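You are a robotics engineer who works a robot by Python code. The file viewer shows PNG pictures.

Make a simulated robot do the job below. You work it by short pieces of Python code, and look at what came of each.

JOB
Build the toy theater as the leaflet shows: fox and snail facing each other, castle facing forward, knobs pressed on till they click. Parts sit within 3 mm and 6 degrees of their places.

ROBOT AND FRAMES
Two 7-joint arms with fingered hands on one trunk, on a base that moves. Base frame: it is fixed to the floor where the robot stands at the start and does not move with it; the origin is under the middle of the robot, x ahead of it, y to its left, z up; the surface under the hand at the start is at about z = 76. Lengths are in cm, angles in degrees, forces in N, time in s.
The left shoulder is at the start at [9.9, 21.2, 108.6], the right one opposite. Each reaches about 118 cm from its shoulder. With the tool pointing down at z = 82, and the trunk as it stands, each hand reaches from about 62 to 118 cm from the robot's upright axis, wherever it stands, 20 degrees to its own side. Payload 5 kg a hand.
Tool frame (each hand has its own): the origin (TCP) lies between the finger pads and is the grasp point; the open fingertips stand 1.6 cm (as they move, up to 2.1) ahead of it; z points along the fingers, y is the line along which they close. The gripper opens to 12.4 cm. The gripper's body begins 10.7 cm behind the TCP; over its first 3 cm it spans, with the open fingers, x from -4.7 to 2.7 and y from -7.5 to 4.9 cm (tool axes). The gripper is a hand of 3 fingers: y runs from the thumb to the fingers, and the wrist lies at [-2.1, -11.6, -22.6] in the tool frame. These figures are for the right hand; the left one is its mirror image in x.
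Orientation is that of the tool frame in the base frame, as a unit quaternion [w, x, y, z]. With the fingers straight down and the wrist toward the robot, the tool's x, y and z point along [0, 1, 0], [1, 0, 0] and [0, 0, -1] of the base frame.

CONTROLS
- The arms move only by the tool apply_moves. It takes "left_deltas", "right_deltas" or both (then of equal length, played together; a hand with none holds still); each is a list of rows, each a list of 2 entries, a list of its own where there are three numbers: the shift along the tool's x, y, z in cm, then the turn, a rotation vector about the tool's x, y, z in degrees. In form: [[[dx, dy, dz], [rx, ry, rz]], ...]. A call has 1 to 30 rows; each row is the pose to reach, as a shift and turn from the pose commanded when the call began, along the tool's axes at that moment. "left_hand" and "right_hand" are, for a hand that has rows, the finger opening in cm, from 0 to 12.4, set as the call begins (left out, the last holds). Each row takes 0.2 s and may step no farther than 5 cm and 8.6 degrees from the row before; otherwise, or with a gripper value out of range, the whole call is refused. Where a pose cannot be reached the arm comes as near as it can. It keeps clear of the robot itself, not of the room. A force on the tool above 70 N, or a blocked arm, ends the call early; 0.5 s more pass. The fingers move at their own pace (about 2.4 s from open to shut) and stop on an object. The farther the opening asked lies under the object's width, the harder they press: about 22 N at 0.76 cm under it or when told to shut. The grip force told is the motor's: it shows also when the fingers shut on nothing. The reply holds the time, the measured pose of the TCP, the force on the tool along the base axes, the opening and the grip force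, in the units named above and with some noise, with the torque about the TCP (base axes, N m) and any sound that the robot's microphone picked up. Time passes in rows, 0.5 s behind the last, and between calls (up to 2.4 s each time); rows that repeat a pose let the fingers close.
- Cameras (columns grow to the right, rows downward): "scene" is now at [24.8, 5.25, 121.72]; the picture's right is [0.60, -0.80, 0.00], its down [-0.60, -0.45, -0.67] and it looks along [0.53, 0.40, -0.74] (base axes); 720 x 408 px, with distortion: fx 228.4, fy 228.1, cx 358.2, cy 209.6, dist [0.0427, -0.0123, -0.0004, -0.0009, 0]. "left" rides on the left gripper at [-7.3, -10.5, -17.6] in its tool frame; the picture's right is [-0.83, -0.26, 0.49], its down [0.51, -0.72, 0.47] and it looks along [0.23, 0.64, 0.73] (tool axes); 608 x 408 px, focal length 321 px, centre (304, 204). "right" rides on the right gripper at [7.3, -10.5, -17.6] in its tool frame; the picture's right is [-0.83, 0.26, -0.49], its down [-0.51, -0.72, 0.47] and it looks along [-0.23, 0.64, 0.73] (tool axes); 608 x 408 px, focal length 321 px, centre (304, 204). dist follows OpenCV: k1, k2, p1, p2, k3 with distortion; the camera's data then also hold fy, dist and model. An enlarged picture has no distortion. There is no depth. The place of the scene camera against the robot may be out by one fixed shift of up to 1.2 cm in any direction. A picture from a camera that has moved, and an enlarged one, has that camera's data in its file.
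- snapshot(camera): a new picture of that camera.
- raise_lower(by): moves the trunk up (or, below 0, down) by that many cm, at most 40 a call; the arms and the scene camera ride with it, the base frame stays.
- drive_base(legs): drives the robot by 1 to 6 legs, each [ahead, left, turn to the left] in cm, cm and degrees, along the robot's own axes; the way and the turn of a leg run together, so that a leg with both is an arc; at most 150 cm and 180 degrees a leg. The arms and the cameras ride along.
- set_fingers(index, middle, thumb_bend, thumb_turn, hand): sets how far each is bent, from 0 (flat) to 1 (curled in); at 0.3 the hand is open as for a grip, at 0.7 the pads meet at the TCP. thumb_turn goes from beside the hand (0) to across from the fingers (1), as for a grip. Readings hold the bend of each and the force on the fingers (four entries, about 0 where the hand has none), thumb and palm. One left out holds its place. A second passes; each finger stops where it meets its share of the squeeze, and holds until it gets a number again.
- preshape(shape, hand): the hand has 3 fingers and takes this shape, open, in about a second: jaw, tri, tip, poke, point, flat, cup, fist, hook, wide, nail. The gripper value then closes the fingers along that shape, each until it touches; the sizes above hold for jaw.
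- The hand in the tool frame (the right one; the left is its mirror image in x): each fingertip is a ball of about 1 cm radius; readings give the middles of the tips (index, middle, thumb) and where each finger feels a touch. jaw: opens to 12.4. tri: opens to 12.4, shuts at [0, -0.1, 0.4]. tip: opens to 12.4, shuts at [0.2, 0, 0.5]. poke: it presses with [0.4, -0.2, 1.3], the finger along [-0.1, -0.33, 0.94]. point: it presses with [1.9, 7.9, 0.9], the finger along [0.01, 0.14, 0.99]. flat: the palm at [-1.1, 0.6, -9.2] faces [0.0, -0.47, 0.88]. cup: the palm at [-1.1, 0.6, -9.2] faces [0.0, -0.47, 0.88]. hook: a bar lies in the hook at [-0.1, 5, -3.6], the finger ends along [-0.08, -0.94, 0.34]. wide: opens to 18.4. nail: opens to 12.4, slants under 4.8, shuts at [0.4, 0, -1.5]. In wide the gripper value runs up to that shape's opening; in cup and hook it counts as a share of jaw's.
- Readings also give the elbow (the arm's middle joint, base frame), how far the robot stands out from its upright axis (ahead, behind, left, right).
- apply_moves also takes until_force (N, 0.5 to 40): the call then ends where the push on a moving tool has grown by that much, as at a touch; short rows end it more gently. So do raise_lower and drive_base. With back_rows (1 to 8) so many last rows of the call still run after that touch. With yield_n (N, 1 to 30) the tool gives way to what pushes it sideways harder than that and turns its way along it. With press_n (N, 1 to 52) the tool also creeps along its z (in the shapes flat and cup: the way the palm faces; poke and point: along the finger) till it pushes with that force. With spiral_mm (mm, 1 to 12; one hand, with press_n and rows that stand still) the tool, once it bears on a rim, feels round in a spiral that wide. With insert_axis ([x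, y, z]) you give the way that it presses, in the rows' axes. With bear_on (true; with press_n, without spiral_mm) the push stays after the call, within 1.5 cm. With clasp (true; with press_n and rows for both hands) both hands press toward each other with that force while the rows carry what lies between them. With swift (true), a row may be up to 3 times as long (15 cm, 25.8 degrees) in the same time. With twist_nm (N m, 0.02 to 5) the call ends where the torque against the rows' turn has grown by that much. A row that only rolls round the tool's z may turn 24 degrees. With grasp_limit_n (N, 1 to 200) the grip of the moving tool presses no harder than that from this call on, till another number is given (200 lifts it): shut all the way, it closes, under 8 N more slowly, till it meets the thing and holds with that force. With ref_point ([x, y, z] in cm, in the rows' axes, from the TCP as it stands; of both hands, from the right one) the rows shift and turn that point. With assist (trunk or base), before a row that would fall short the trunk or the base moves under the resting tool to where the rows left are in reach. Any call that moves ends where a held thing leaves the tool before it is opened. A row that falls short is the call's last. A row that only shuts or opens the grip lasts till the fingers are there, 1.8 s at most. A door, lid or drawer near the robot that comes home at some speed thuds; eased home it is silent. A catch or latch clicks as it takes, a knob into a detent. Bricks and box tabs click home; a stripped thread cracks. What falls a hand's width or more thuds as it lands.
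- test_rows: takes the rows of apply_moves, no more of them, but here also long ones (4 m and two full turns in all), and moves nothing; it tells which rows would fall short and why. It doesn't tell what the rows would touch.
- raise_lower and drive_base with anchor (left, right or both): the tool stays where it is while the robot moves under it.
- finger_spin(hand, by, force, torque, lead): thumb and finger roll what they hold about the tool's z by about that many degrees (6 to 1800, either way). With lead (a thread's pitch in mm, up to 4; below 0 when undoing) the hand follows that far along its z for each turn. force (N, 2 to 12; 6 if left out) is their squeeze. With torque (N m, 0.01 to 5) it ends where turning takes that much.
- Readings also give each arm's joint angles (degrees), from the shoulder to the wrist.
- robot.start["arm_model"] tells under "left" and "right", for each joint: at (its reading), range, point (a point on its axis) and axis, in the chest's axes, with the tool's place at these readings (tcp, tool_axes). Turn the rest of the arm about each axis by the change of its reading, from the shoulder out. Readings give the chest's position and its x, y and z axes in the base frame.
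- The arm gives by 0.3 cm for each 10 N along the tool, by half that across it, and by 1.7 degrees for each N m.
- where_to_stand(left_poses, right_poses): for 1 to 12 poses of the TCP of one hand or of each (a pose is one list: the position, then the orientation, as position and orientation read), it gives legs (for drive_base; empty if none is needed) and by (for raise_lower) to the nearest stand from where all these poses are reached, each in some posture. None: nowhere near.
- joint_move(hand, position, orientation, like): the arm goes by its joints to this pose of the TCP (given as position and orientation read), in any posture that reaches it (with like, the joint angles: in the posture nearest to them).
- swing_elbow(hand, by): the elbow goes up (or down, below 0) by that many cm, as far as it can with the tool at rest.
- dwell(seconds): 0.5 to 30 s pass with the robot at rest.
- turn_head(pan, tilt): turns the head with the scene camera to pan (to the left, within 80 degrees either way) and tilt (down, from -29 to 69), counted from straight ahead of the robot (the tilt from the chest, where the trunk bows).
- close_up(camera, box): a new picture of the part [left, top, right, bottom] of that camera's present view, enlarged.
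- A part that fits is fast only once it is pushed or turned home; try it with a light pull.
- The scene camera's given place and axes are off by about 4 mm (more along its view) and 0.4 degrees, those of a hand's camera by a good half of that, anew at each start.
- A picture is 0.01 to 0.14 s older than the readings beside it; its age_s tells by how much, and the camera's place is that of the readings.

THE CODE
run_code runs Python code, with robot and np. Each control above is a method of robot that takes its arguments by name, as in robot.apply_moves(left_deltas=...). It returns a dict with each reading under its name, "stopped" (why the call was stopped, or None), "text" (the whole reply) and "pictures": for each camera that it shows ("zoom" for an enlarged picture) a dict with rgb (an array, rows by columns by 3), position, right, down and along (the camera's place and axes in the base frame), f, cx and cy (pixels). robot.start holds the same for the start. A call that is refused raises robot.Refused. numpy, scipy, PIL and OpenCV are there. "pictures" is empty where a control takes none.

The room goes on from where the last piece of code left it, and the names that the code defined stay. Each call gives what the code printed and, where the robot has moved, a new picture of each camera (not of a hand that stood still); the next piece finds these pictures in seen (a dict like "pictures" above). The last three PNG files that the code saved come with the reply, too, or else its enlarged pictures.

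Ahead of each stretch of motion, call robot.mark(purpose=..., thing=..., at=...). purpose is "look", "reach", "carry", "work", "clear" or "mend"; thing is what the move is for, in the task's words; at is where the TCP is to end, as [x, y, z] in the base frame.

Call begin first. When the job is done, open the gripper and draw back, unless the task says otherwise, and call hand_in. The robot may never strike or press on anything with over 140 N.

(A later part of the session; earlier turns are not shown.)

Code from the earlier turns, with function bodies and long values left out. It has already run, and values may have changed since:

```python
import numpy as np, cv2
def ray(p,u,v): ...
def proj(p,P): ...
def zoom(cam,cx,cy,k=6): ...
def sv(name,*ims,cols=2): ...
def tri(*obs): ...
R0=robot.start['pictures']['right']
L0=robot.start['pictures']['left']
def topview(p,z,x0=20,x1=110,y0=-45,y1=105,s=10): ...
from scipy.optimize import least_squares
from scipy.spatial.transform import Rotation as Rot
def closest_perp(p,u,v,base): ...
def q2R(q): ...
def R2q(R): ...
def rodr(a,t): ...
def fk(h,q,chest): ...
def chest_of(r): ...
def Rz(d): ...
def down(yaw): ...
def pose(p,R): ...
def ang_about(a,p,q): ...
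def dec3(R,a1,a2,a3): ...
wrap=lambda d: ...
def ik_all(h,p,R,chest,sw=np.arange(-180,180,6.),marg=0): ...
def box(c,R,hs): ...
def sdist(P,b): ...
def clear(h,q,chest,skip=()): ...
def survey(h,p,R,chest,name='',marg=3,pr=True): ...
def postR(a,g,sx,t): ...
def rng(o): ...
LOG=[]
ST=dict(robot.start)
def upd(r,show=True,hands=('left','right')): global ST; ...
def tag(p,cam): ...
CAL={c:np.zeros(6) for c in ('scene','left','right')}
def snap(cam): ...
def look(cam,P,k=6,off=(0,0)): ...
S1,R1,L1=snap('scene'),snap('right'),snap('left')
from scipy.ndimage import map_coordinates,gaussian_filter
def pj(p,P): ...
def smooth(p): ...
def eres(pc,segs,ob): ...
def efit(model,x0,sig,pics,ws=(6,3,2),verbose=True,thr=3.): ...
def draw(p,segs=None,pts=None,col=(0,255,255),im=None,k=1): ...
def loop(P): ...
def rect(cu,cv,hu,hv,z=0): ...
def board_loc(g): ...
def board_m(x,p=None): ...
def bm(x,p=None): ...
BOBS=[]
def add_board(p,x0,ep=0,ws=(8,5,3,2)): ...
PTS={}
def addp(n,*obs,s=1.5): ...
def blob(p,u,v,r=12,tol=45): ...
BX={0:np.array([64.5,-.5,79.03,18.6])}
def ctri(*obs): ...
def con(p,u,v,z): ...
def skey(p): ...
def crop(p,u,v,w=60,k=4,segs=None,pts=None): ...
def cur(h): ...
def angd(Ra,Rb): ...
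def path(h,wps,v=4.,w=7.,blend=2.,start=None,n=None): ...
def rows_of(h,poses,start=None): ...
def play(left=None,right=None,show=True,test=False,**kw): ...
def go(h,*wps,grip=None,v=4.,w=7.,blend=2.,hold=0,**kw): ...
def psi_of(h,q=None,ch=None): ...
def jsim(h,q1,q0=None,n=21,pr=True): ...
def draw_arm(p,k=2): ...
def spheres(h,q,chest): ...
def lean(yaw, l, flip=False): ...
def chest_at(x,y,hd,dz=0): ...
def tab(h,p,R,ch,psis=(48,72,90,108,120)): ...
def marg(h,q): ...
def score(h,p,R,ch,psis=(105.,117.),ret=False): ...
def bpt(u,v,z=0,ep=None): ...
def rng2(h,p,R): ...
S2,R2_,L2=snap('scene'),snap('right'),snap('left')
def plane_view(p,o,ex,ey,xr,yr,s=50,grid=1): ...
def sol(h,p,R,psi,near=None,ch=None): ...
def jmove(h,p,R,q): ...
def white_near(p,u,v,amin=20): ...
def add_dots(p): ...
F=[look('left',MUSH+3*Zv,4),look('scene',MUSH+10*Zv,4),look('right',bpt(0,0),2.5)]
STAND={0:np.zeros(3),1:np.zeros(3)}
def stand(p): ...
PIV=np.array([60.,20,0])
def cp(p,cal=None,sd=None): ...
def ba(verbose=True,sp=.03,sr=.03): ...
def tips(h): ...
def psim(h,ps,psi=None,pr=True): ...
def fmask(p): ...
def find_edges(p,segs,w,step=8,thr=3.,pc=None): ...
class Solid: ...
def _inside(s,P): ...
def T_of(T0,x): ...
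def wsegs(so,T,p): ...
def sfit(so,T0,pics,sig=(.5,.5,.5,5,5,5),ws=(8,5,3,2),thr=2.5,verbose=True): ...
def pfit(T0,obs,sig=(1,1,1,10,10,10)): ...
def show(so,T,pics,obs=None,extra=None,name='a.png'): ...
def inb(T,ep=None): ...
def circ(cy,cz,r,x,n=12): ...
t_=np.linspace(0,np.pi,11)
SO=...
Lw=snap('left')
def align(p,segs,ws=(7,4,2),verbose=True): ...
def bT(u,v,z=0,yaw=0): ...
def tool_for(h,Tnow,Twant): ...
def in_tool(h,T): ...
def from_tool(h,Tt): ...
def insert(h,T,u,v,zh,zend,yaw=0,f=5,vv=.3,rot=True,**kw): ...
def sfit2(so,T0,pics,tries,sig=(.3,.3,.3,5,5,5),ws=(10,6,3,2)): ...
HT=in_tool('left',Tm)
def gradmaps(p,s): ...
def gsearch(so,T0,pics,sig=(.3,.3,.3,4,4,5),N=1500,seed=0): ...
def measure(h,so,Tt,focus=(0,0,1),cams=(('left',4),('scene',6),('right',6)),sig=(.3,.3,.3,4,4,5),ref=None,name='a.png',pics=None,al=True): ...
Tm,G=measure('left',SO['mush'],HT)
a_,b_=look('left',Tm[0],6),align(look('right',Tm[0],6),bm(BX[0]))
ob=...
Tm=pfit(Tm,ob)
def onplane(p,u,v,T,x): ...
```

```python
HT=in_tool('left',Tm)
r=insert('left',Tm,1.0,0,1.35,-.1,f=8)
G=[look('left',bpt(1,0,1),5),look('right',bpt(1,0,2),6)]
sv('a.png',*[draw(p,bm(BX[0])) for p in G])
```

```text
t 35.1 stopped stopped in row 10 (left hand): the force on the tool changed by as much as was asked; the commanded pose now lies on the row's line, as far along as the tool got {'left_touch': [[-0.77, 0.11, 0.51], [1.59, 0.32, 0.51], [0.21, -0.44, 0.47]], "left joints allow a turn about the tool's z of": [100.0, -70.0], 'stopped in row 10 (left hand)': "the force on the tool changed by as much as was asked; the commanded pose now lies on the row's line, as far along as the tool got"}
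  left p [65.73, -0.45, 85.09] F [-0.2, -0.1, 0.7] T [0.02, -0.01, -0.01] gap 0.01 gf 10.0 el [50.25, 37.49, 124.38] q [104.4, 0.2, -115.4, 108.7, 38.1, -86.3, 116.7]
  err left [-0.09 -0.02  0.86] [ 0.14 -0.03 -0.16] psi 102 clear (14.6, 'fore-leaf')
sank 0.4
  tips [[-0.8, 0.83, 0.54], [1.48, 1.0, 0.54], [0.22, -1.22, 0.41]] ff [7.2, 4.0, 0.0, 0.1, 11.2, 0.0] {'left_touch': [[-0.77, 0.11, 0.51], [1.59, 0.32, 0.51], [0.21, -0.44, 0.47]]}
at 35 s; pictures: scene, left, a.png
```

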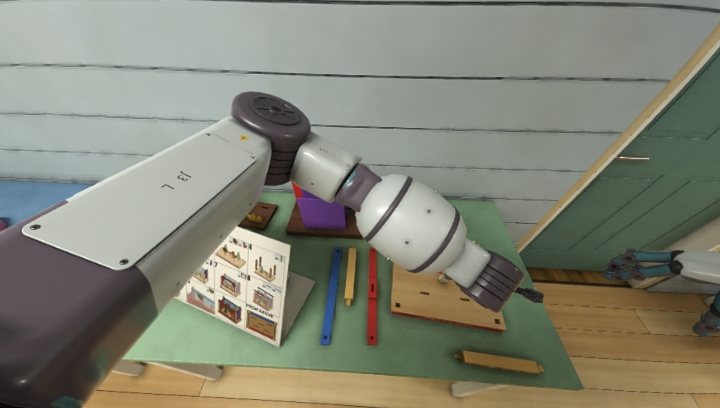

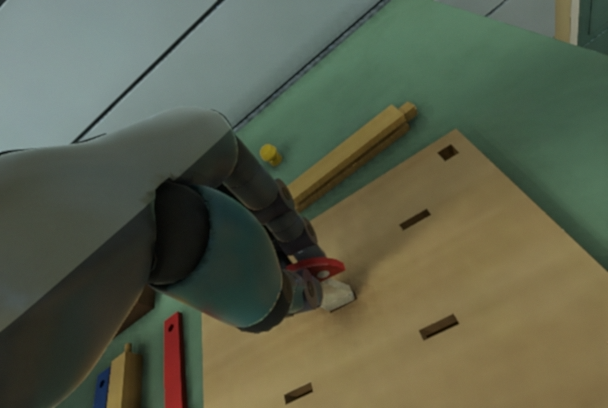

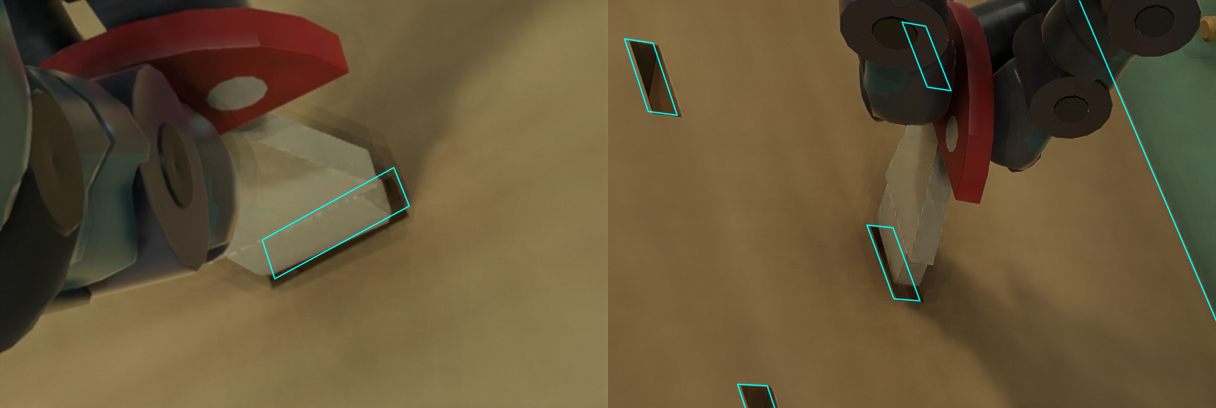

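```python
for l in LOG[-8:]: print(l['t'],l['right_position'],l['right_orientation'],'|',l['left_position'],np.round(fk('left',l['left_joint angles'],chest_of(l))[0]-l['left_position'],2),l['chest position'])
for p in [F[2],b_,G[1]]: print(p['st']['t'],p['position'],p['st']['right_position'],q2R(p['st']['right_orientation']).T@(p['position']-p['st']['right_position']))
for p in [L0,L1,L2,F[0],Lw,a_,G[0]]: print(p['st']['t'],np.round(q2R(p['st']['left_orientation']).T@(p['position']-p['st']['left_position']),3).tolist())
G=[look('left',bpt(1,0,1),6),align(look('right',bpt(1,0,2),6),bm(BX[0]))]
sv('a.png',draw(G[0],k=1.5),crop(G[1],310,220,102,3))
```

```text
19.9 [70.15, -35.92, 98.14] [0.001, 0.217, 0.976, -0.001] | [64.55, 69.42, 83.03] [-0.01 -0.05 -0.19] [11.13, 2.35, 131.44]
21.4 [70.17, -35.92, 98.12] [0.001, 0.217, 0.976, -0.001] | [64.6, 69.43, 83.06] [-0.05 -0.06 -0.23] [11.16, 2.35, 131.44]
23.1 [70.18, -35.91, 98.13] [0.002, 0.217, 0.976, 0.0] | [64.55, 69.45, 85.4] [ 0.13 -0.1   0.02] [11.12, 2.32, 131.49]
28.2 [70.17, -35.9, 98.13] [0.001, 0.217, 0.976, -0.001] | [65.54, -0.49, 88.27] [ 0.12 -0.09 -0.  ] [11.17, 2.36, 131.39]
29.5 [70.17, -35.91, 98.13] [0.001, 0.217, 0.976, -0.001] | [65.59, -0.46, 85.76] [ 0.06 -0.04 -0.18] [11.16, 2.35, 131.34]
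31.1 [70.17, -35.9, 98.13] [0.001, 0.217, 0.976, -0.001] | [65.82, -0.36, 85.24] [-0.04 -0.11 -0.05] [11.15, 2.35, 131.35]
32.6 [70.18, -35.91, 98.13] [0.001, 0.217, 0.976, -0.001] | [65.92, -0.48, 85.49] [-0.01 -0.08 -0.01] [11.17, 2.35, 131.35]
35.1 [70.16, -35.9, 98.15] [0.001, 0.217, 0.976, -0.001] | [65.73, -0.45, 85.09] [0.02 0.01 0.04] [11.11, 2.35, 131.39]
17.2 [ 59.18 -42.35 115.62] [70.14, -35.87, 98.07] [  7.13 -10.48 -17.59]
32.6 [ 59.15 -42.37 115.63] [70.18, -35.91, 98.13] [  7.21 -10.55 -17.5 ]
35.1 [ 59.06 -42.22 115.62] [70.16, -35.9, 98.15] [  7.33 -10.45 -17.47]
0.0 [-7.33, -10.4, -17.61]
3.2 [-7.235, -10.525, -17.585]
6.3 [-7.233, -10.606, -17.515]
17.2 [-7.4, -10.589, -17.605]
28.2 [-7.479, -10.495, -17.61]
32.6 [-7.256, -10.586, -17.583]
35.1 [-7.239, -10.494, -17.637]
align right [4.45 1.7 ] 51
at 35 s; pictures: a.png
```

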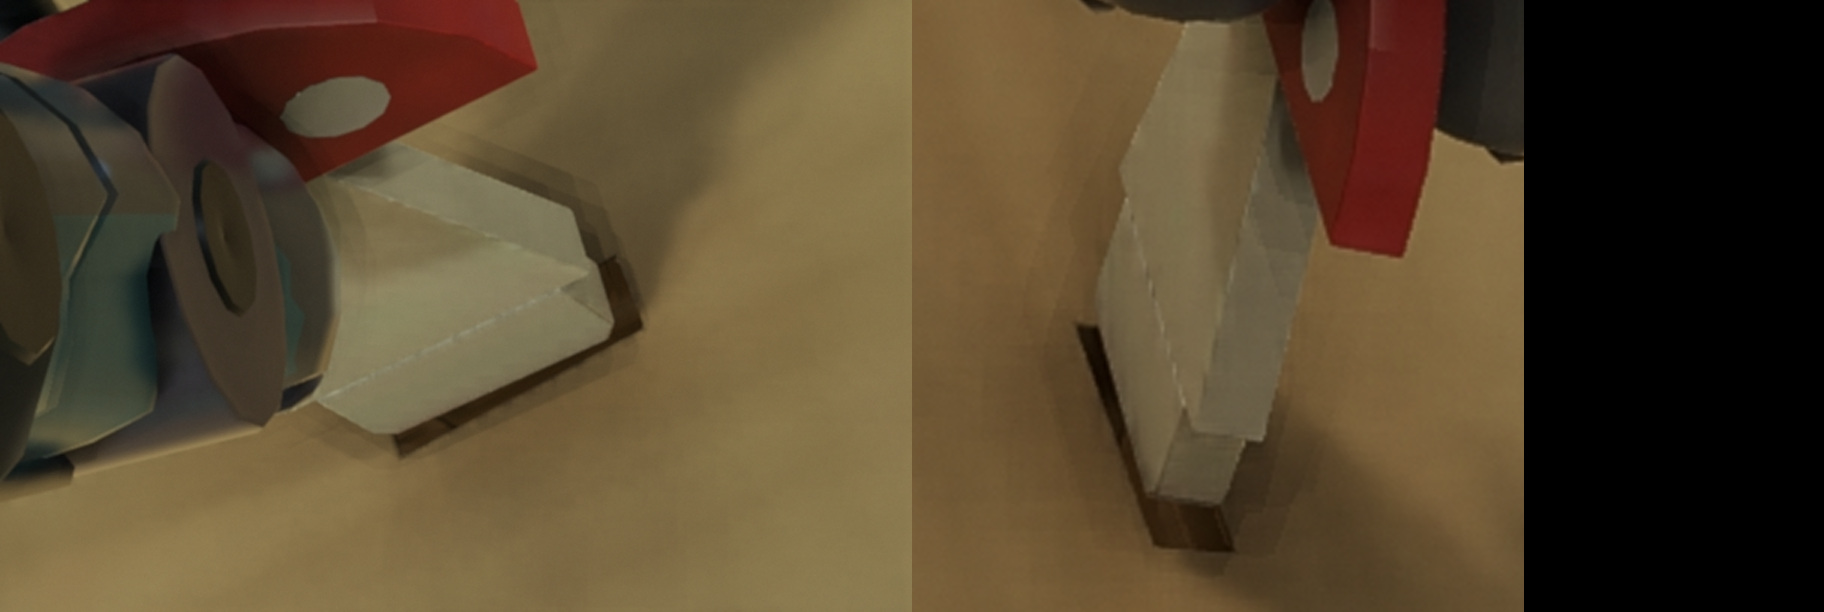

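```python
r=robot.snapshot(camera='left');print(r.keys());print(r['text'][:400]);print(r['pictures']['left']['age_s'],r['pictures']['left']['position'])
for p in [F[2],b_,G[1]]: print(p['st']['t'],np.round(p['right'],4).tolist(),np.round(p['along'],4).tolist(),p['age_s'])
print(seen['left']['position'],seen['left']['age_s'])
```

```text
dict_keys(['stopped', 'text', 'taken', 'pictures'])
taken
0.036 [ 57.21 -11.5  101.79]
17.2 [0.8607, -0.1136, 0.4964] [0.484, 0.4852, -0.7282] 0.03
32.6 [0.8609, -0.1134, 0.4961] [0.484, 0.4838, -0.7292] 0.024
35.1 [0.8606, -0.1152, 0.496] [0.4851, 0.4814, -0.73] 0.032
[ 57.21 -11.5  101.79] 0.036
at 35 s; pictures: none, as the robot has not moved
```

```python
ALLP=[L0,L1,L2,F[0],Lw,a_,G[0],BOBS[0][0]]+[PTS['dotM'][-1][0]]+[R0,R1,R2_,F[2],b_,G[1]]
MOUNT={}
for h in ('left','right'):
    ps=[p for p in ALLP if p['cam']==h];Rs=[q2R(p['st'][h+'_orientation']) for p in ps]
    MOUNT[h]=(np.mean([R.T@(p['position']-p['st'][h+'_position']) for R,p in zip(Rs,ps)],0),Rot.from_matrix([R.T@np.stack([p['right'],p['down'],p['along']],1) for R,p in zip(Rs,ps)]).mean().as_matrix())
    print(MOUNT[h][0])
USE_TCP=True
def cp(p,cal=None,sd=None):
    h=p['cam'];c=(cal or CAL)[h]
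    if h!='scene' and USE_TCP:
        R=q2R(p['st'][h+'_orientation']);M=R@MOUNT[h][1];pos=np.array(p['st'][h+'_position'])+R@MOUNT[h][0]
    else: M=np.stack([p['right'],p['down'],p['along']],1);pos=np.array(p['position'])
    o=dict(p);pos=pos+M@c[:3]
    if len(c)>6: pos=pos+Rz(p['st']['robot x, y, heading'][2])@c[6:9]
    M=M@Rot.from_rotvec(np.radians(c[3:6])).as_matrix()
    s=STAND[stand(p)] if sd is None else sd
    if s.any(): Q=Rz(s[2]);pos=Q@(pos-PIV)+PIV+[s[0],s[1],0];M=Q@M
    o['position']=pos;o['right'],o['down'],o['along']=M.T;return o
Lw2=snap('left');add_board(Lw2,BX[0],ws=(4,3,2))
for USE_TCP in (False,True):
    print('USE_TCP',USE_TCP);ba(2)
```

```text
[ -7.32 -10.54 -17.58]
[  7.26 -10.48 -17.55]
fit [64.481, -0.519, 79.043, 18.531] [(62, 0.16)]
USE_TCP False
scene [ 0.54 -0.32  0.59  0.24 -0.01 -0.36  0.17 -0.06 -0.13] sd [0.13 0.22 0.25 0.06 0.06 0.05 0.15 0.16 0.32]
left [-0.14 -0.08  0.3  -0.28  0.05  0.02] sd [0.09 0.1  0.11 0.08 0.07 0.07]
right [-0.06 -0.19  0.1  -0.1   0.15  0.04] sd [0.09 0.09 0.11 0.06 0.08 0.05]
board 0 [64.59 -0.48 79.06 18.6 ] sd [0.08 0.08 0.12 0.05]
stand 0 [-0.07 -0.02  0.01]
frBR [68.21 66.6  78.2 ] [1.6, 1.1, 1.3, 1.3]
dotL [64.07 71.   82.13] [0.1, 0.6, 1.4, 0.5, 1.2, 2.4]
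dotM [64.47 69.67 83.02] [0.1, 0.4, 1.5, 0.7, 0.7, 1.2, 2.6]
dotR [64.88 68.33 82.13] [0.2, 0.6, 1.4, 0.3, 1.1, 2.7, 2.5]
max view shift [0.04 0.04 0.02 0.02 0.03 0.01] cost 34.7
USE_TCP True
scene [ 0.45 -0.28  0.59  0.21  0.06 -0.35  0.24 -0.13 -0.24] sd [0.13 0.22 0.25 0.06 0.06 0.05 0.15 0.16 0.32]
left [ 0.05 -0.13  0.33 -0.32 -0.08  0.09] sd [0.09 0.1  0.11 0.08 0.07 0.07]
right [ 0.1  -0.09  0.1  -0.13  0.03  0.12] sd [0.09 0.09 0.11 0.06 0.07 0.05]
board 0 [64.59 -0.53 78.95 18.55] sd [0.08 0.08 0.12 0.05]
stand 0 [-0.05  0.03 -0.  ]
frBR [68.35 66.63 77.93] [1.6, 2.8, 1.4, 1.4]
dotL [64.22 71.06 81.84] [0.4, 1.8, 2.3, 0.3, 0.5, 0.6]
dotM [64.62 69.71 82.75] [0.3, 2.0, 2.3, 0.3, 0.5, 0.4, 0.7]
dotR [65.03 68.37 81.85] [0.3, 1.8, 2.3, 0.3, 0.4, 0.9, 2.1]
max view shift [0.04 0.04 0.02 0.04 0.02 0.01] cost 31.7
at 35 s; pictures: none, as the robot has not moved
```

```python
LUMW=.35
def feat(p):
    k='ft%g'%LUMW
    if k not in p:
        im=p['rgb'].astype(np.float32)
        if LUMW>=1: p[k]=im
        else:
            l=np.log(im+12);m=l.mean(2,keepdims=True);p[k]=((l-m)*220+m*110*LUMW).astype(np.float32)
    return p[k]
def smooth(p):
    k='sm%g'%LUMW
    if k not in p: p[k]=gaussian_filter(feat(p),(1,1,0))
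    return p[k]
def gradmaps(p,s):
    k='g%g_%g'%(s,LUMW)
    if k not in p:
        im=gaussian_filter(feat(p),(s,s,0));gy,gx=np.gradient(im,axis=(0,1));m=(~fmask(p)).astype(np.float32)[...,None] if p.get('mask',True) else 1
        p[k]=(gx*s*m,gy*s*m)
    return p[k]
_align=align
def align(p,segs,ws=(7,4,2),verbose=True):
    global LUMW
    o=LUMW;LUMW=1
    try: return _align(p,segs,ws,verbose)
    finally: LUMW=o
_ab=add_board
def add_board(p,x0,ep=0,ws=(8,5,3,2)):
    global LUMW
    o=LUMW;LUMW=1
    try: return _ab(p,x0,ep,ws)
    finally: LUMW=o
TAB=[(1.2,0),(1.2,-1.05),(-1.2,-1.05),(-1.2,0)]
SO['mush']=Solid([([(2.7*np.cos(a),3.3+2.6*np.sin(a)) for a in t_]+[(-.85,3.3),(-1.45,0)]+TAB[::-1]+[(1.45,0),(.85,3.3)],-.3,.3)],extra=np.concatenate([circ(y,z,.42,-.3,8) for y,z in((-1.4,4.05),(1.4,4.05))]))
Tm,G=measure(None,SO['mush'],bT(1.2,.2,1.2),sig=(.2,.2,.2,3,3,3),cams=(('left',4),('right',6)),al=False)
```

```text
in board [1.07 0.04 0.99] [-0.76  2.32 -5.25] [66, 45]
at 35 s; pictures: a.png
```

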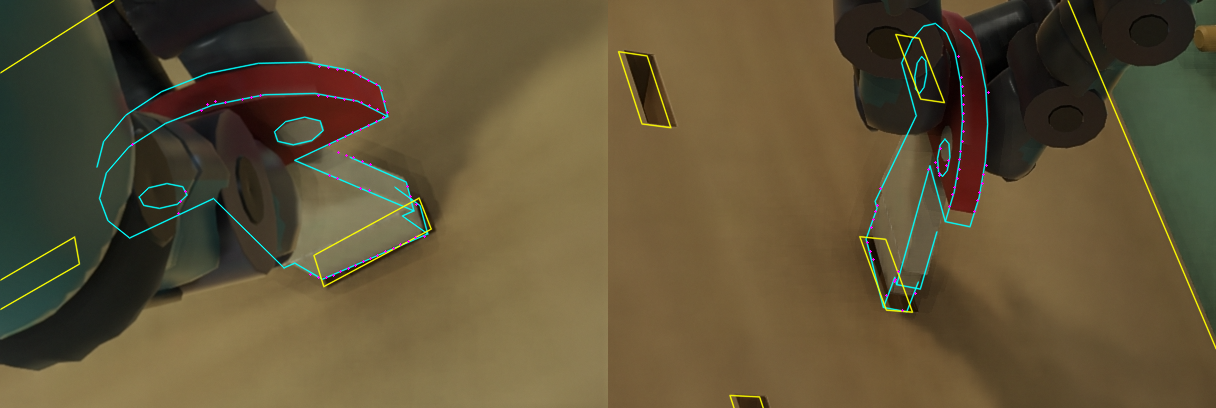

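```python
_cp=cp
def cp(p,cal=None,sd=None):
    if 'dc' in p and cal is None:
        c=CAL[p['cam']].copy();c[:6]+=p['dc'];return _cp(p,{p['cam']:c},sd)
    return _cp(p,cal,sd)
def register(pics,segs,sp=.12,sr=.12,ws=(5,3,2),verbose=True,x0=None):
    global LUMW
    o_=LUMW;LUMW=1;x=np.zeros(6) if x0 is None else x0
    try:
        for w in ws:
            for p in pics: p['dc']=x
            obs=[find_edges(p,segs,max(2,int(round(w*min(1.6,(p['f']/(321 if p['cam']!='scene' else 228))**.4)))),thr=4) for p in pics]
            def f(y):
                r=[]
                for p,o in zip(pics,obs):
                    p['dc']=y
                    if len(o): q=eres(cp(p),segs,o)/.6;r.append(np.sign(q)*np.sqrt(np.log1p(q*q))*.7)
                return np.r_[np.concatenate(r) if r else [],y/([sp]*3+[sr]*3)]
            x=least_squares(f,x,max_nfev=20).x
        for p in pics: p['dc']=x
    finally: LUMW=o_
    if verbose: print('reg',pics[0]['cam'],x,[len(o) for o in obs])
    return x
def views(cam,c,k,ref=None,verbose=False,extra=()):
    ref=bm(BX[max(BX)]) if ref is None else ref
    ps=[look(cam,c,k),look(cam,c,2.2 if cam!='scene' else 3.5),snap(cam)]+[look(cam,e,k) for e in extra]
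    register(ps,ref,verbose=verbose);return ps
def measure(h,so,Tt,focus=(0,0,1),cams=(('left',4),('scene',6),('right',6)),sig=(.3,.3,.3,4,4,5),ref=None,name='a.png',pics=None,verbose=False):
    T=from_tool(h,Tt) if h else Tt;c=T[0]+T[1]@np.array(focus,float);ref=bm(BX[max(BX)]) if ref is None else ref
    if pics is None: pics=[views(cam,c,k,ref,verbose)[0] for cam,k in cams]
    best=None
    for sd in (0,1,2):
        T1=gsearch(so,T,pics,sig,N=800,seed=sd) if sd else T
        T2,obs=sfit(so,T1,pics,sig=np.array(sig)*.7,ws=(4,3,2) if sd else (9,6,3,2),verbose=False);n=sum(len(o) for o in obs)
        if best is None or n>best[0]: best=(n,T2,obs)
    _,T2,obs=best
    print('in board',*inb(T2),[len(o) for o in obs]);show(so,T2,pics,obs,ref,name);return T2,pics
a_=views('left',bpt(1,0,1),6,verbose=True)[0];b_=views('right',bpt(1,0,2),6,verbose=True)[0]
ob=[(a_,(-.3,-1.45,0),589/1.5,272/1.5),(a_,(.3,-1.45,0),574/1.5,209/1.5),(a_,(-.3,-2.7,3.3),537/1.5,69/1.5),(a_,(-.3,-1.4,4.05),336/1.5,106/1.5),
    (b_,(-.3,-1.45,0),302.7,262),(b_,(.3,-1.45,0),325,264.7),(b_,(-.3,1.45,0),277,174.7),(b_,(-.3,-2.7,3.3),348.3,199),(b_,(.3,-2.7,3.3),372,203.7),(b_,(-.3,-1.4,4.05),344,134.7)]
print(inb(pfit(Tm,ob)))
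Tm,G=measure(None,SO['mush'],bT(1.2,.2,1.2),sig=(.2,.2,.2,3,3,3),cams=(('left',4),('right',6)))
```

```text
reg left [-0.08  0.    0.03  0.05  0.02  0.1 ] [22, 63, 62]
reg right [-0.11 -0.01 -0.   -0.    0.02 -0.11] [50, 114, 110]
pfit res [1.  2.5 0.9 0.5 1.7 0.5 2.  1.  0.3 0.4]
(array([1.05, 0.21, 1.2 ]), array([-0.1 ,  0.53, -4.04]))
in board [ 0.94 -0.05  1.36] [-1.48  1.09 -4.26] [82, 75]
at 35 s; pictures: a.png
```

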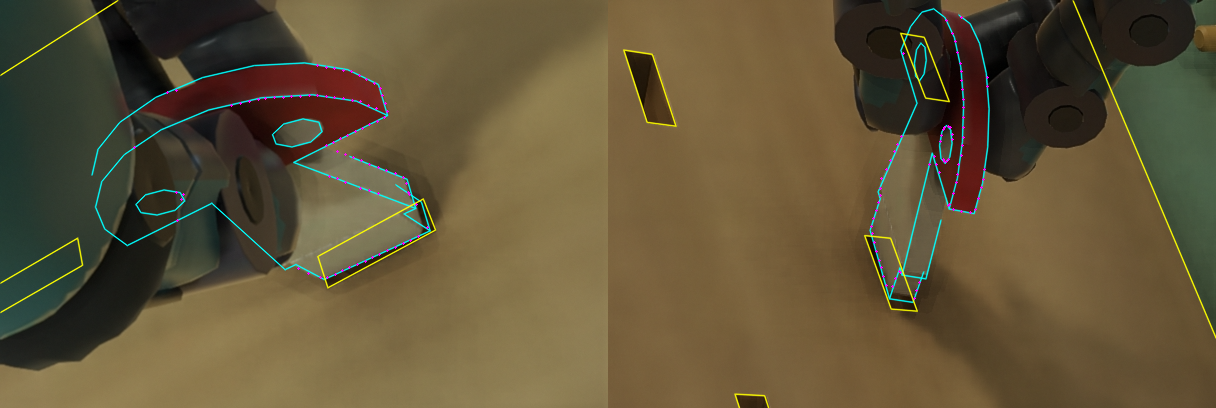

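```python
Tp=pfit(Tm,ob)
for LUMW in (0,.15,.35,1):
    T2,obs=sfit(SO['mush'],Tp,[a_,b_,G[0]],sig=(.2,.2,.2,3,3,3),ws=(4,3,2),verbose=False);print(LUMW,inb(T2),[len(o) for o in obs])
LUMW=.15
T2,obs=sfit(SO['mush'],Tp,[a_,b_,G[0]],sig=(.2,.2,.2,3,3,3),ws=(4,3,2),verbose=False)
sv('a.png',draw(a_,np.concatenate([wsegs(SO['mush'],Tp,a_),bm(BX[0])]),k=1.5),crop(b_,310,190,102,3,segs=np.concatenate([wsegs(SO['mush'],Tp,b_),bm(BX[0])])))
```

```text
pfit res [1.  2.5 0.9 0.5 1.7 0.5 1.9 1.  0.3 0.4]
0 (array([0.98, 0.11, 1.3 ]), array([-0.81,  1.26, -4.07])) [22, 66, 41]
0.15 (array([0.98, 0.11, 1.3 ]), array([-0.85,  1.24, -4.05])) [24, 67, 42]
0.35 (array([0.99, 0.11, 1.3 ]), array([-0.8 ,  1.21, -3.99])) [24, 68, 42]
1 (array([0.97, 0.09, 1.33]), array([-0.24,  0.96, -3.69])) [28, 69, 46]
at 35 s; pictures: a.png
```

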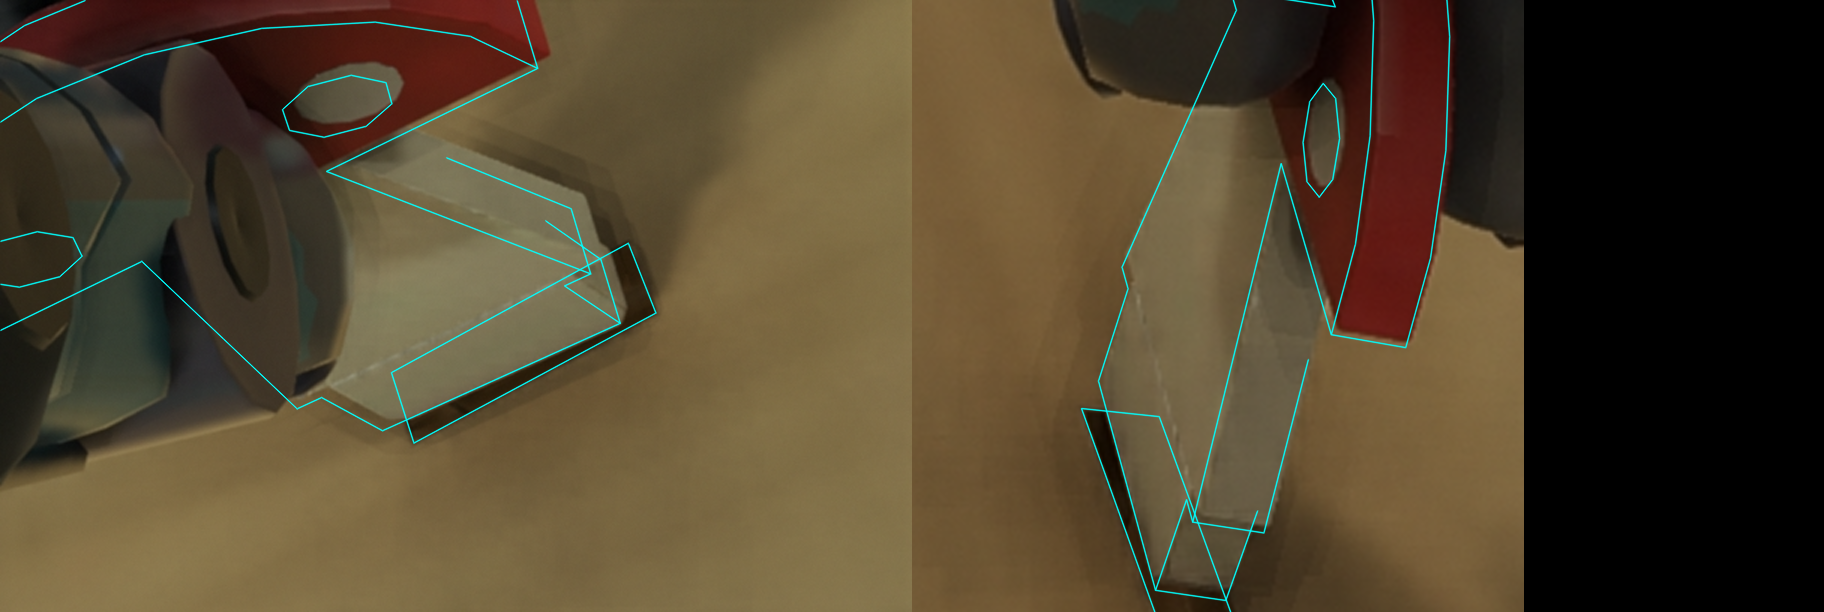

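```python
ob2=[(p,P,u+(8.6 if p is a_ else 1.4),v+(-9.6 if p is a_ else -1.3)) for p,P,u,v in ob]
Tp=pfit(Tm,ob2);print(inb(Tp))
T2,obs=sfit(SO['mush'],Tp,[a_,b_,G[0]],sig=(.2,.2,.2,3,3,3),ws=(4,3,2),verbose=False);print(inb(T2),[len(o) for o in obs])
sv('a.png',draw(a_,np.concatenate([wsegs(SO['mush'],T2,a_),bm(BX[0])]),k=1.5),crop(b_,310,205,102,3,segs=np.concatenate([wsegs(SO['mush'],T2,b_),bm(BX[0])])))
```

```text
pfit res [1.6 3.  1.8 0.2 1.2 1.  2.  1.  0.6 1. ]
(array([ 0.97, -0.01,  1.45]), array([-0.1 ,  0.16, -4.  ]))
(array([ 0.93, -0.03,  1.4 ]), array([-0.9 ,  0.6 , -3.62])) [77, 66, 80]
at 35 s; pictures: a.png
```

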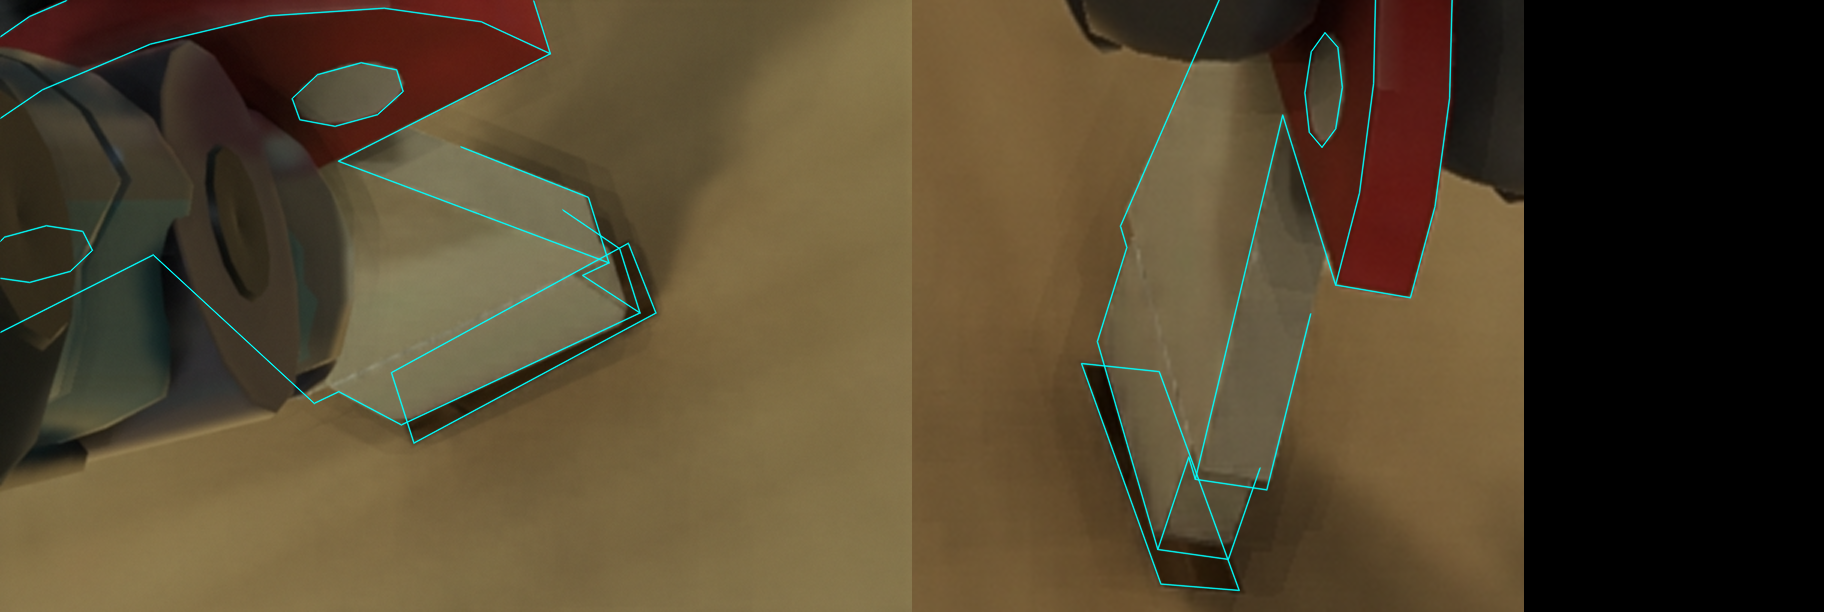

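```python
def tob(P): x=BX[max(BX)];return (np.array(P)-x[:3])@Rz(x[3])
def rc(x,y,ox=208,oy=103,k=3,off=912): return ox+(x-off+.5)/k-.5,oy+(y+.5)/k-.5
for n,l,rr in [('tab FR low',(628,308),(1163,537)),('tab FL low',(388,419),(1100,330)),('shoulder FR',(603,258),(1199,471)),('shoulder BR',(587,195),(1267,479)),('cap FR',(550,54),(1336,284))]:
    X,res=ctri((a_,l[0]/1.5,l[1]/1.5),(b_,*rc(*rr)));print(n,tob(X),res)
print(tob(cur('left')[0]))
c_=views('scene',bpt(1,0,1),6,verbose=True)[0]
sv('a.png',crop(a_,390,190,60,6),crop(b_,298,265,60,6),crop(c_,360,205,60,6,segs=np.concatenate([wsegs(SO['mush'],T2,c_),bm(BX[0])])),cols=2)
```

```text
tab FR low [ 0.59 -1.18  0.47] [0. 0.]
tab FL low [0.74 1.23 0.41] [0.02 0.02]
shoulder FR [ 0.55 -1.46  1.52] [0. 0.]
shoulder BR [ 1.08 -1.55  1.58] [0.01 0.01]
cap FR [ 0.5  -2.66  4.75] [0.01 0.01]
[ 1.11 -0.28  6.14]
reg scene [-0.01 -0.    0.01 -0.01  0.01 -0.01] [57, 67, 55]
at 35 s; pictures: a.png
```

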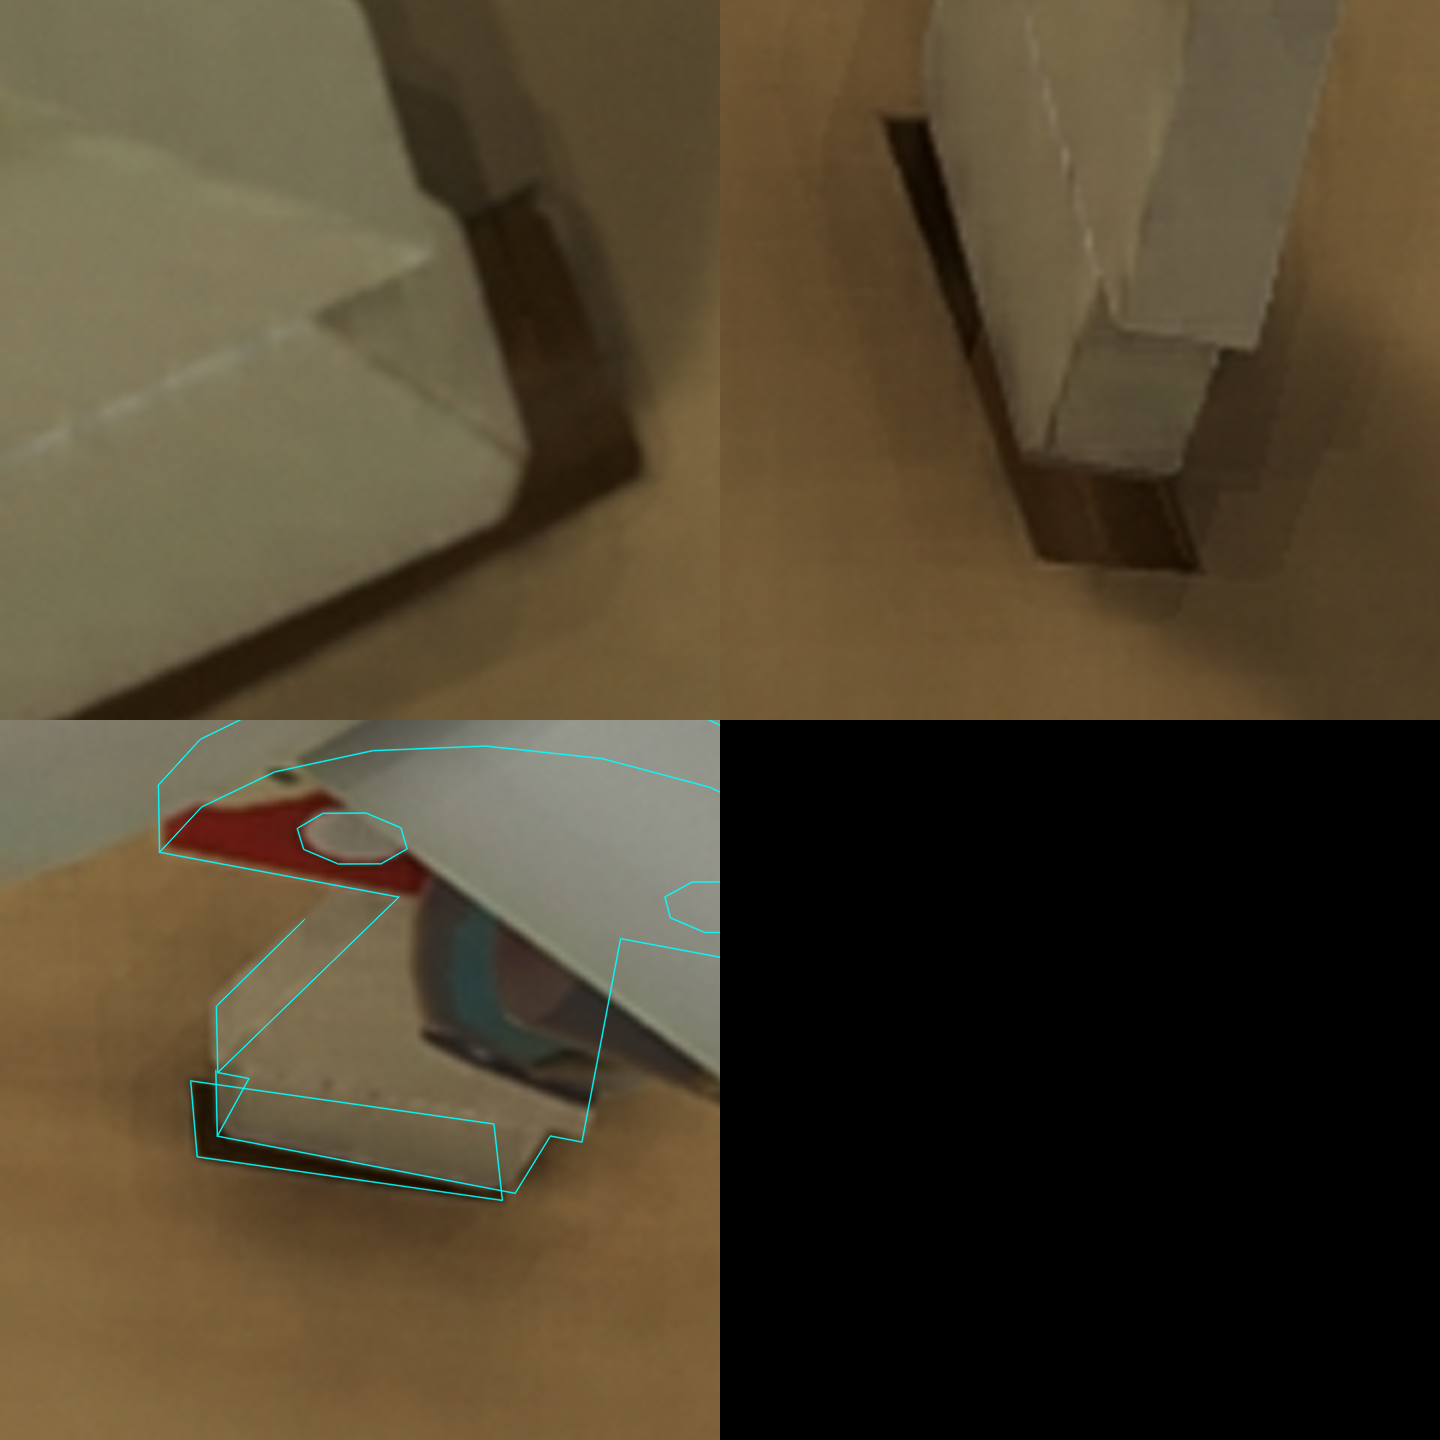

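```python
TAB=[(1.2,0),(1.2,-1.02),(1.02,-1.2),(-1.02,-1.2),(-1.2,-1.02),(-1.2,0)]
SO['mush']=Solid([([(2.7*np.cos(a),3.25+2.6*np.sin(a)) for a in t_]+[(-.85,3.25),(-1.48,0)]+TAB[::-1]+[(1.48,0),(.85,3.25)],-.3,.3)],extra=np.concatenate([circ(y,z,.42,-.3,8) for y,z in((-1.4,4.0),(1.4,4.0))]))
Tm,obs=sfit(SO['mush'],T2,[a_,b_,G[0],c_],sig=(.2,.2,.2,3,3,3),ws=(6,4,3,2),verbose=False);print(inb(Tm),[len(o) for o in obs])
HT=in_tool('left',Tm)
r=go('left',tool_for('left',Tm,bT(1,0,1.42)),v=.5,w=2,blend=0,hold=2);tips('left')
Tm,G=measure('left',SO['mush'],HT,sig=(.1,.1,.1,2,2,2),focus=(0,0,.8))
```

```text
(array([0.95, 0.  , 1.47]), array([-0.39,  0.47, -3.92])) [73, 70, 83, 26]
t 36.0 stopped None {'left_mean force': [-0.02, 0.17, 0.28], 'left_touch': [[-0.83, 0.02, 0.47], [1.51, 0.2, 0.52], [0.1, -0.41, 0.51]], 'right_mean force': [0.25, 0.01, -0.31], "left joints allow a turn about the tool's z of": [100.0, -70.0]}
  left p [65.72, -0.58, 84.9] F [0.5, -0.2, -0.2] T [0.0, 0.03, 0.0] gap 0.01 gf 9.8 el [50.3, 36.29, 123.58] q [103.4, -0.7, -114.7, 107.8, 38.7, -89.5, 119.3]
  err left [-0.04 -0.12 -0.14] [-0.29 -0.16 -0.05] psi 100 clear (14.2, 'fore-leaf')
  tips [[-0.8, 0.83, 0.54], [1.48, 1.0, 0.54], [0.19, -1.31, 0.37]] ff [7.5, 3.4, 0.0, 0.0, 11.0, 0.0] {'left_touch': [[-0.83, 0.02, 0.47], [1.51, 0.2, 0.52], [0.1, -0.41, 0.51]]}
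in board [ 0.93 -0.14  1.34] [-0.27 -0.47  0.61] [62, 6, 82]
at 36 s; pictures: scene, left, a.png
```

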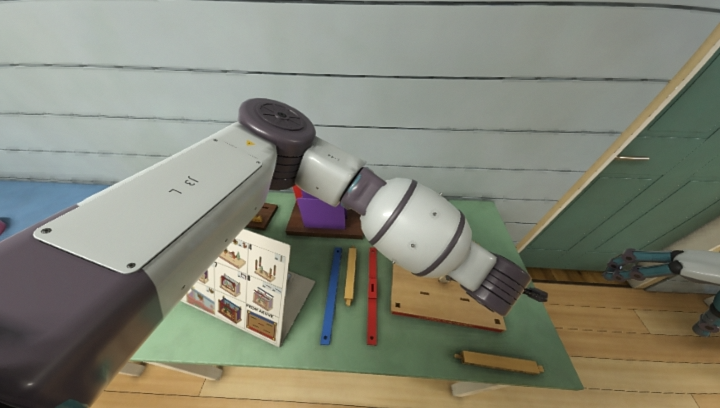

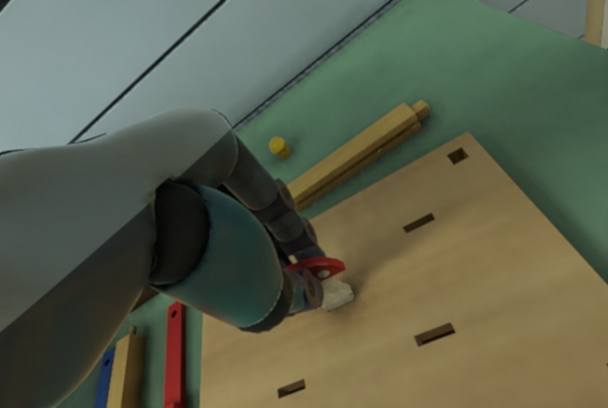

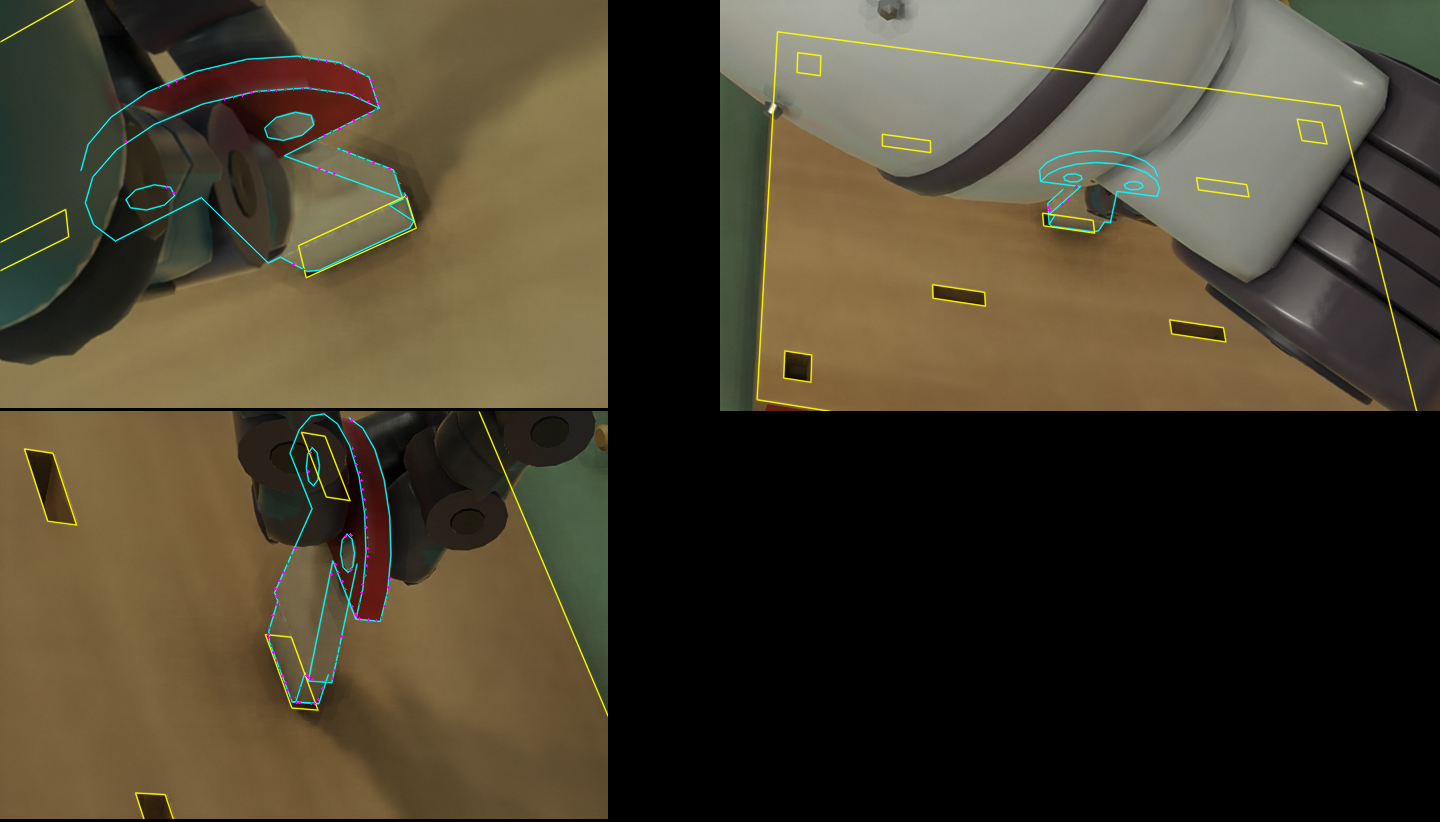

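```python
def trim(h,Tt,W,pt=(0,0,-1.2),tol=(.025,.05,.05),n=3,gain=1.,axes=None):
    """small moves till the held thing's point pt is at its wanted place"""
    pt=np.array(pt,float);Q=Rz(BX[max(BX)][3]) if axes is None else axes
    for i in range(n+1):
        T=from_tool(h,Tt);e=(W[0]+W[1]@pt)-(T[0]+T[1]@pt);eb=e@Q;print('  off',np.round(-eb,3).tolist(),'F',ST[h+'_contact_force'])
        if (np.abs(eb)<tol).all() or i==n: return eb
        p,R=cur(h);play(**{h:[(p+gain*e,R)]},show=False)
HT=in_tool('left',Tm)
trim('left',HT,bT(1,0,1.3))
```

```text
off [-0.059, -0.145, 0.036] F [0.5, -0.2, -0.2]
  off [0.045, 0.073, 0.176] F [-0.3, 0.2, -0.2]
  off [-0.059, 0.077, 0.066] F [-0.9, 0.2, 0.0]
  off [0.004, -0.113, 0.056] F [0.6, -0.7, 1.7]
at 38 s; pictures: scene
```

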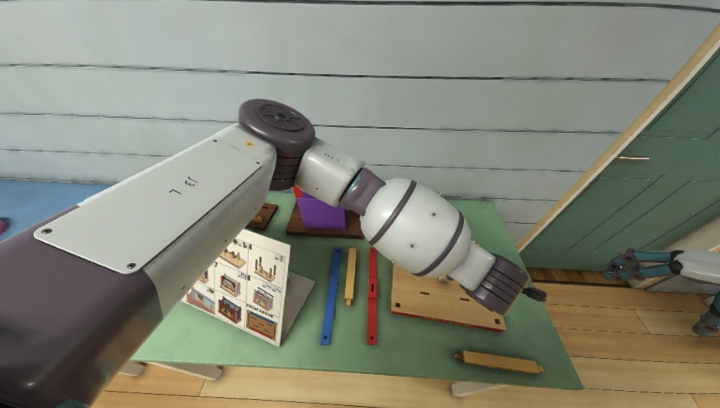

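```python
for l in LOG[-5:]: print(l['t'],l['left_position'],l['left_orientation'],l['left_joint angles'],l['chest position'],l['left_fingertips'],l['right_position'])
Tm,G=measure('left',SO['mush'],HT,sig=(.1,.1,.1,2,2,2),focus=(0,0,.8),cams=(('left',4),('right',6)));print(inb(from_tool('left',HT)))
```

```text
35.1 [65.73, -0.45, 85.09] [0.003, 0.587, 0.809, 0.035] [104.4, 0.2, -115.4, 108.7, 38.1, -86.3, 116.7] [11.11, 2.35, 131.39] [[-0.8, 0.83, 0.54], [1.48, 1.0, 0.54], [0.22, -1.22, 0.41]] [70.16, -35.9, 98.15]
36.0 [65.72, -0.58, 84.9] [0.004, 0.559, 0.828, 0.039] [103.4, -0.7, -114.7, 107.8, 38.7, -89.5, 119.3] [11.0, 2.43, 131.46] [[-0.8, 0.83, 0.54], [1.48, 1.0, 0.54], [0.19, -1.31, 0.37]] [70.18, -35.9, 98.13]
36.6 [65.75, -0.34, 85.04] [0.004, 0.559, 0.828, 0.039] [103.4, -0.5, -114.8, 107.8, 38.6, -89.4, 119.1] [10.99, 2.43, 131.46] [[-0.8, 0.83, 0.54], [1.48, 1.0, 0.54], [0.12, -1.32, 0.42]] [70.17, -35.9, 98.13]
37.0 [65.65, -0.37, 84.93] [0.004, 0.559, 0.828, 0.039] [103.3, -0.6, -114.8, 107.9, 38.5, -89.5, 119.2] [10.99, 2.42, 131.45] [[-0.74, 0.88, 0.56], [1.48, 1.0, 0.54], [-0.12, -1.22, 0.4]] [70.17, -35.91, 98.12]
37.5 [65.77, -0.53, 84.92] [0.004, 0.56, 0.828, 0.039] [103.2, -0.6, -114.8, 107.6, 38.5, -89.3, 119.1] [10.97, 2.43, 131.46] [[-0.84, 0.86, 0.57], [1.49, 0.94, 0.54], [-0.22, -1.11, 0.47]] [70.16, -35.9, 98.14]
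in board [ 1.17 -0.06  1.16] [ 0.62 -1.2   7.79] [62, 44]
(array([ 0.99, -0.11,  1.36]), array([-0.27, -0.47,  0.51]))
at 38 s; pictures: a.png
```

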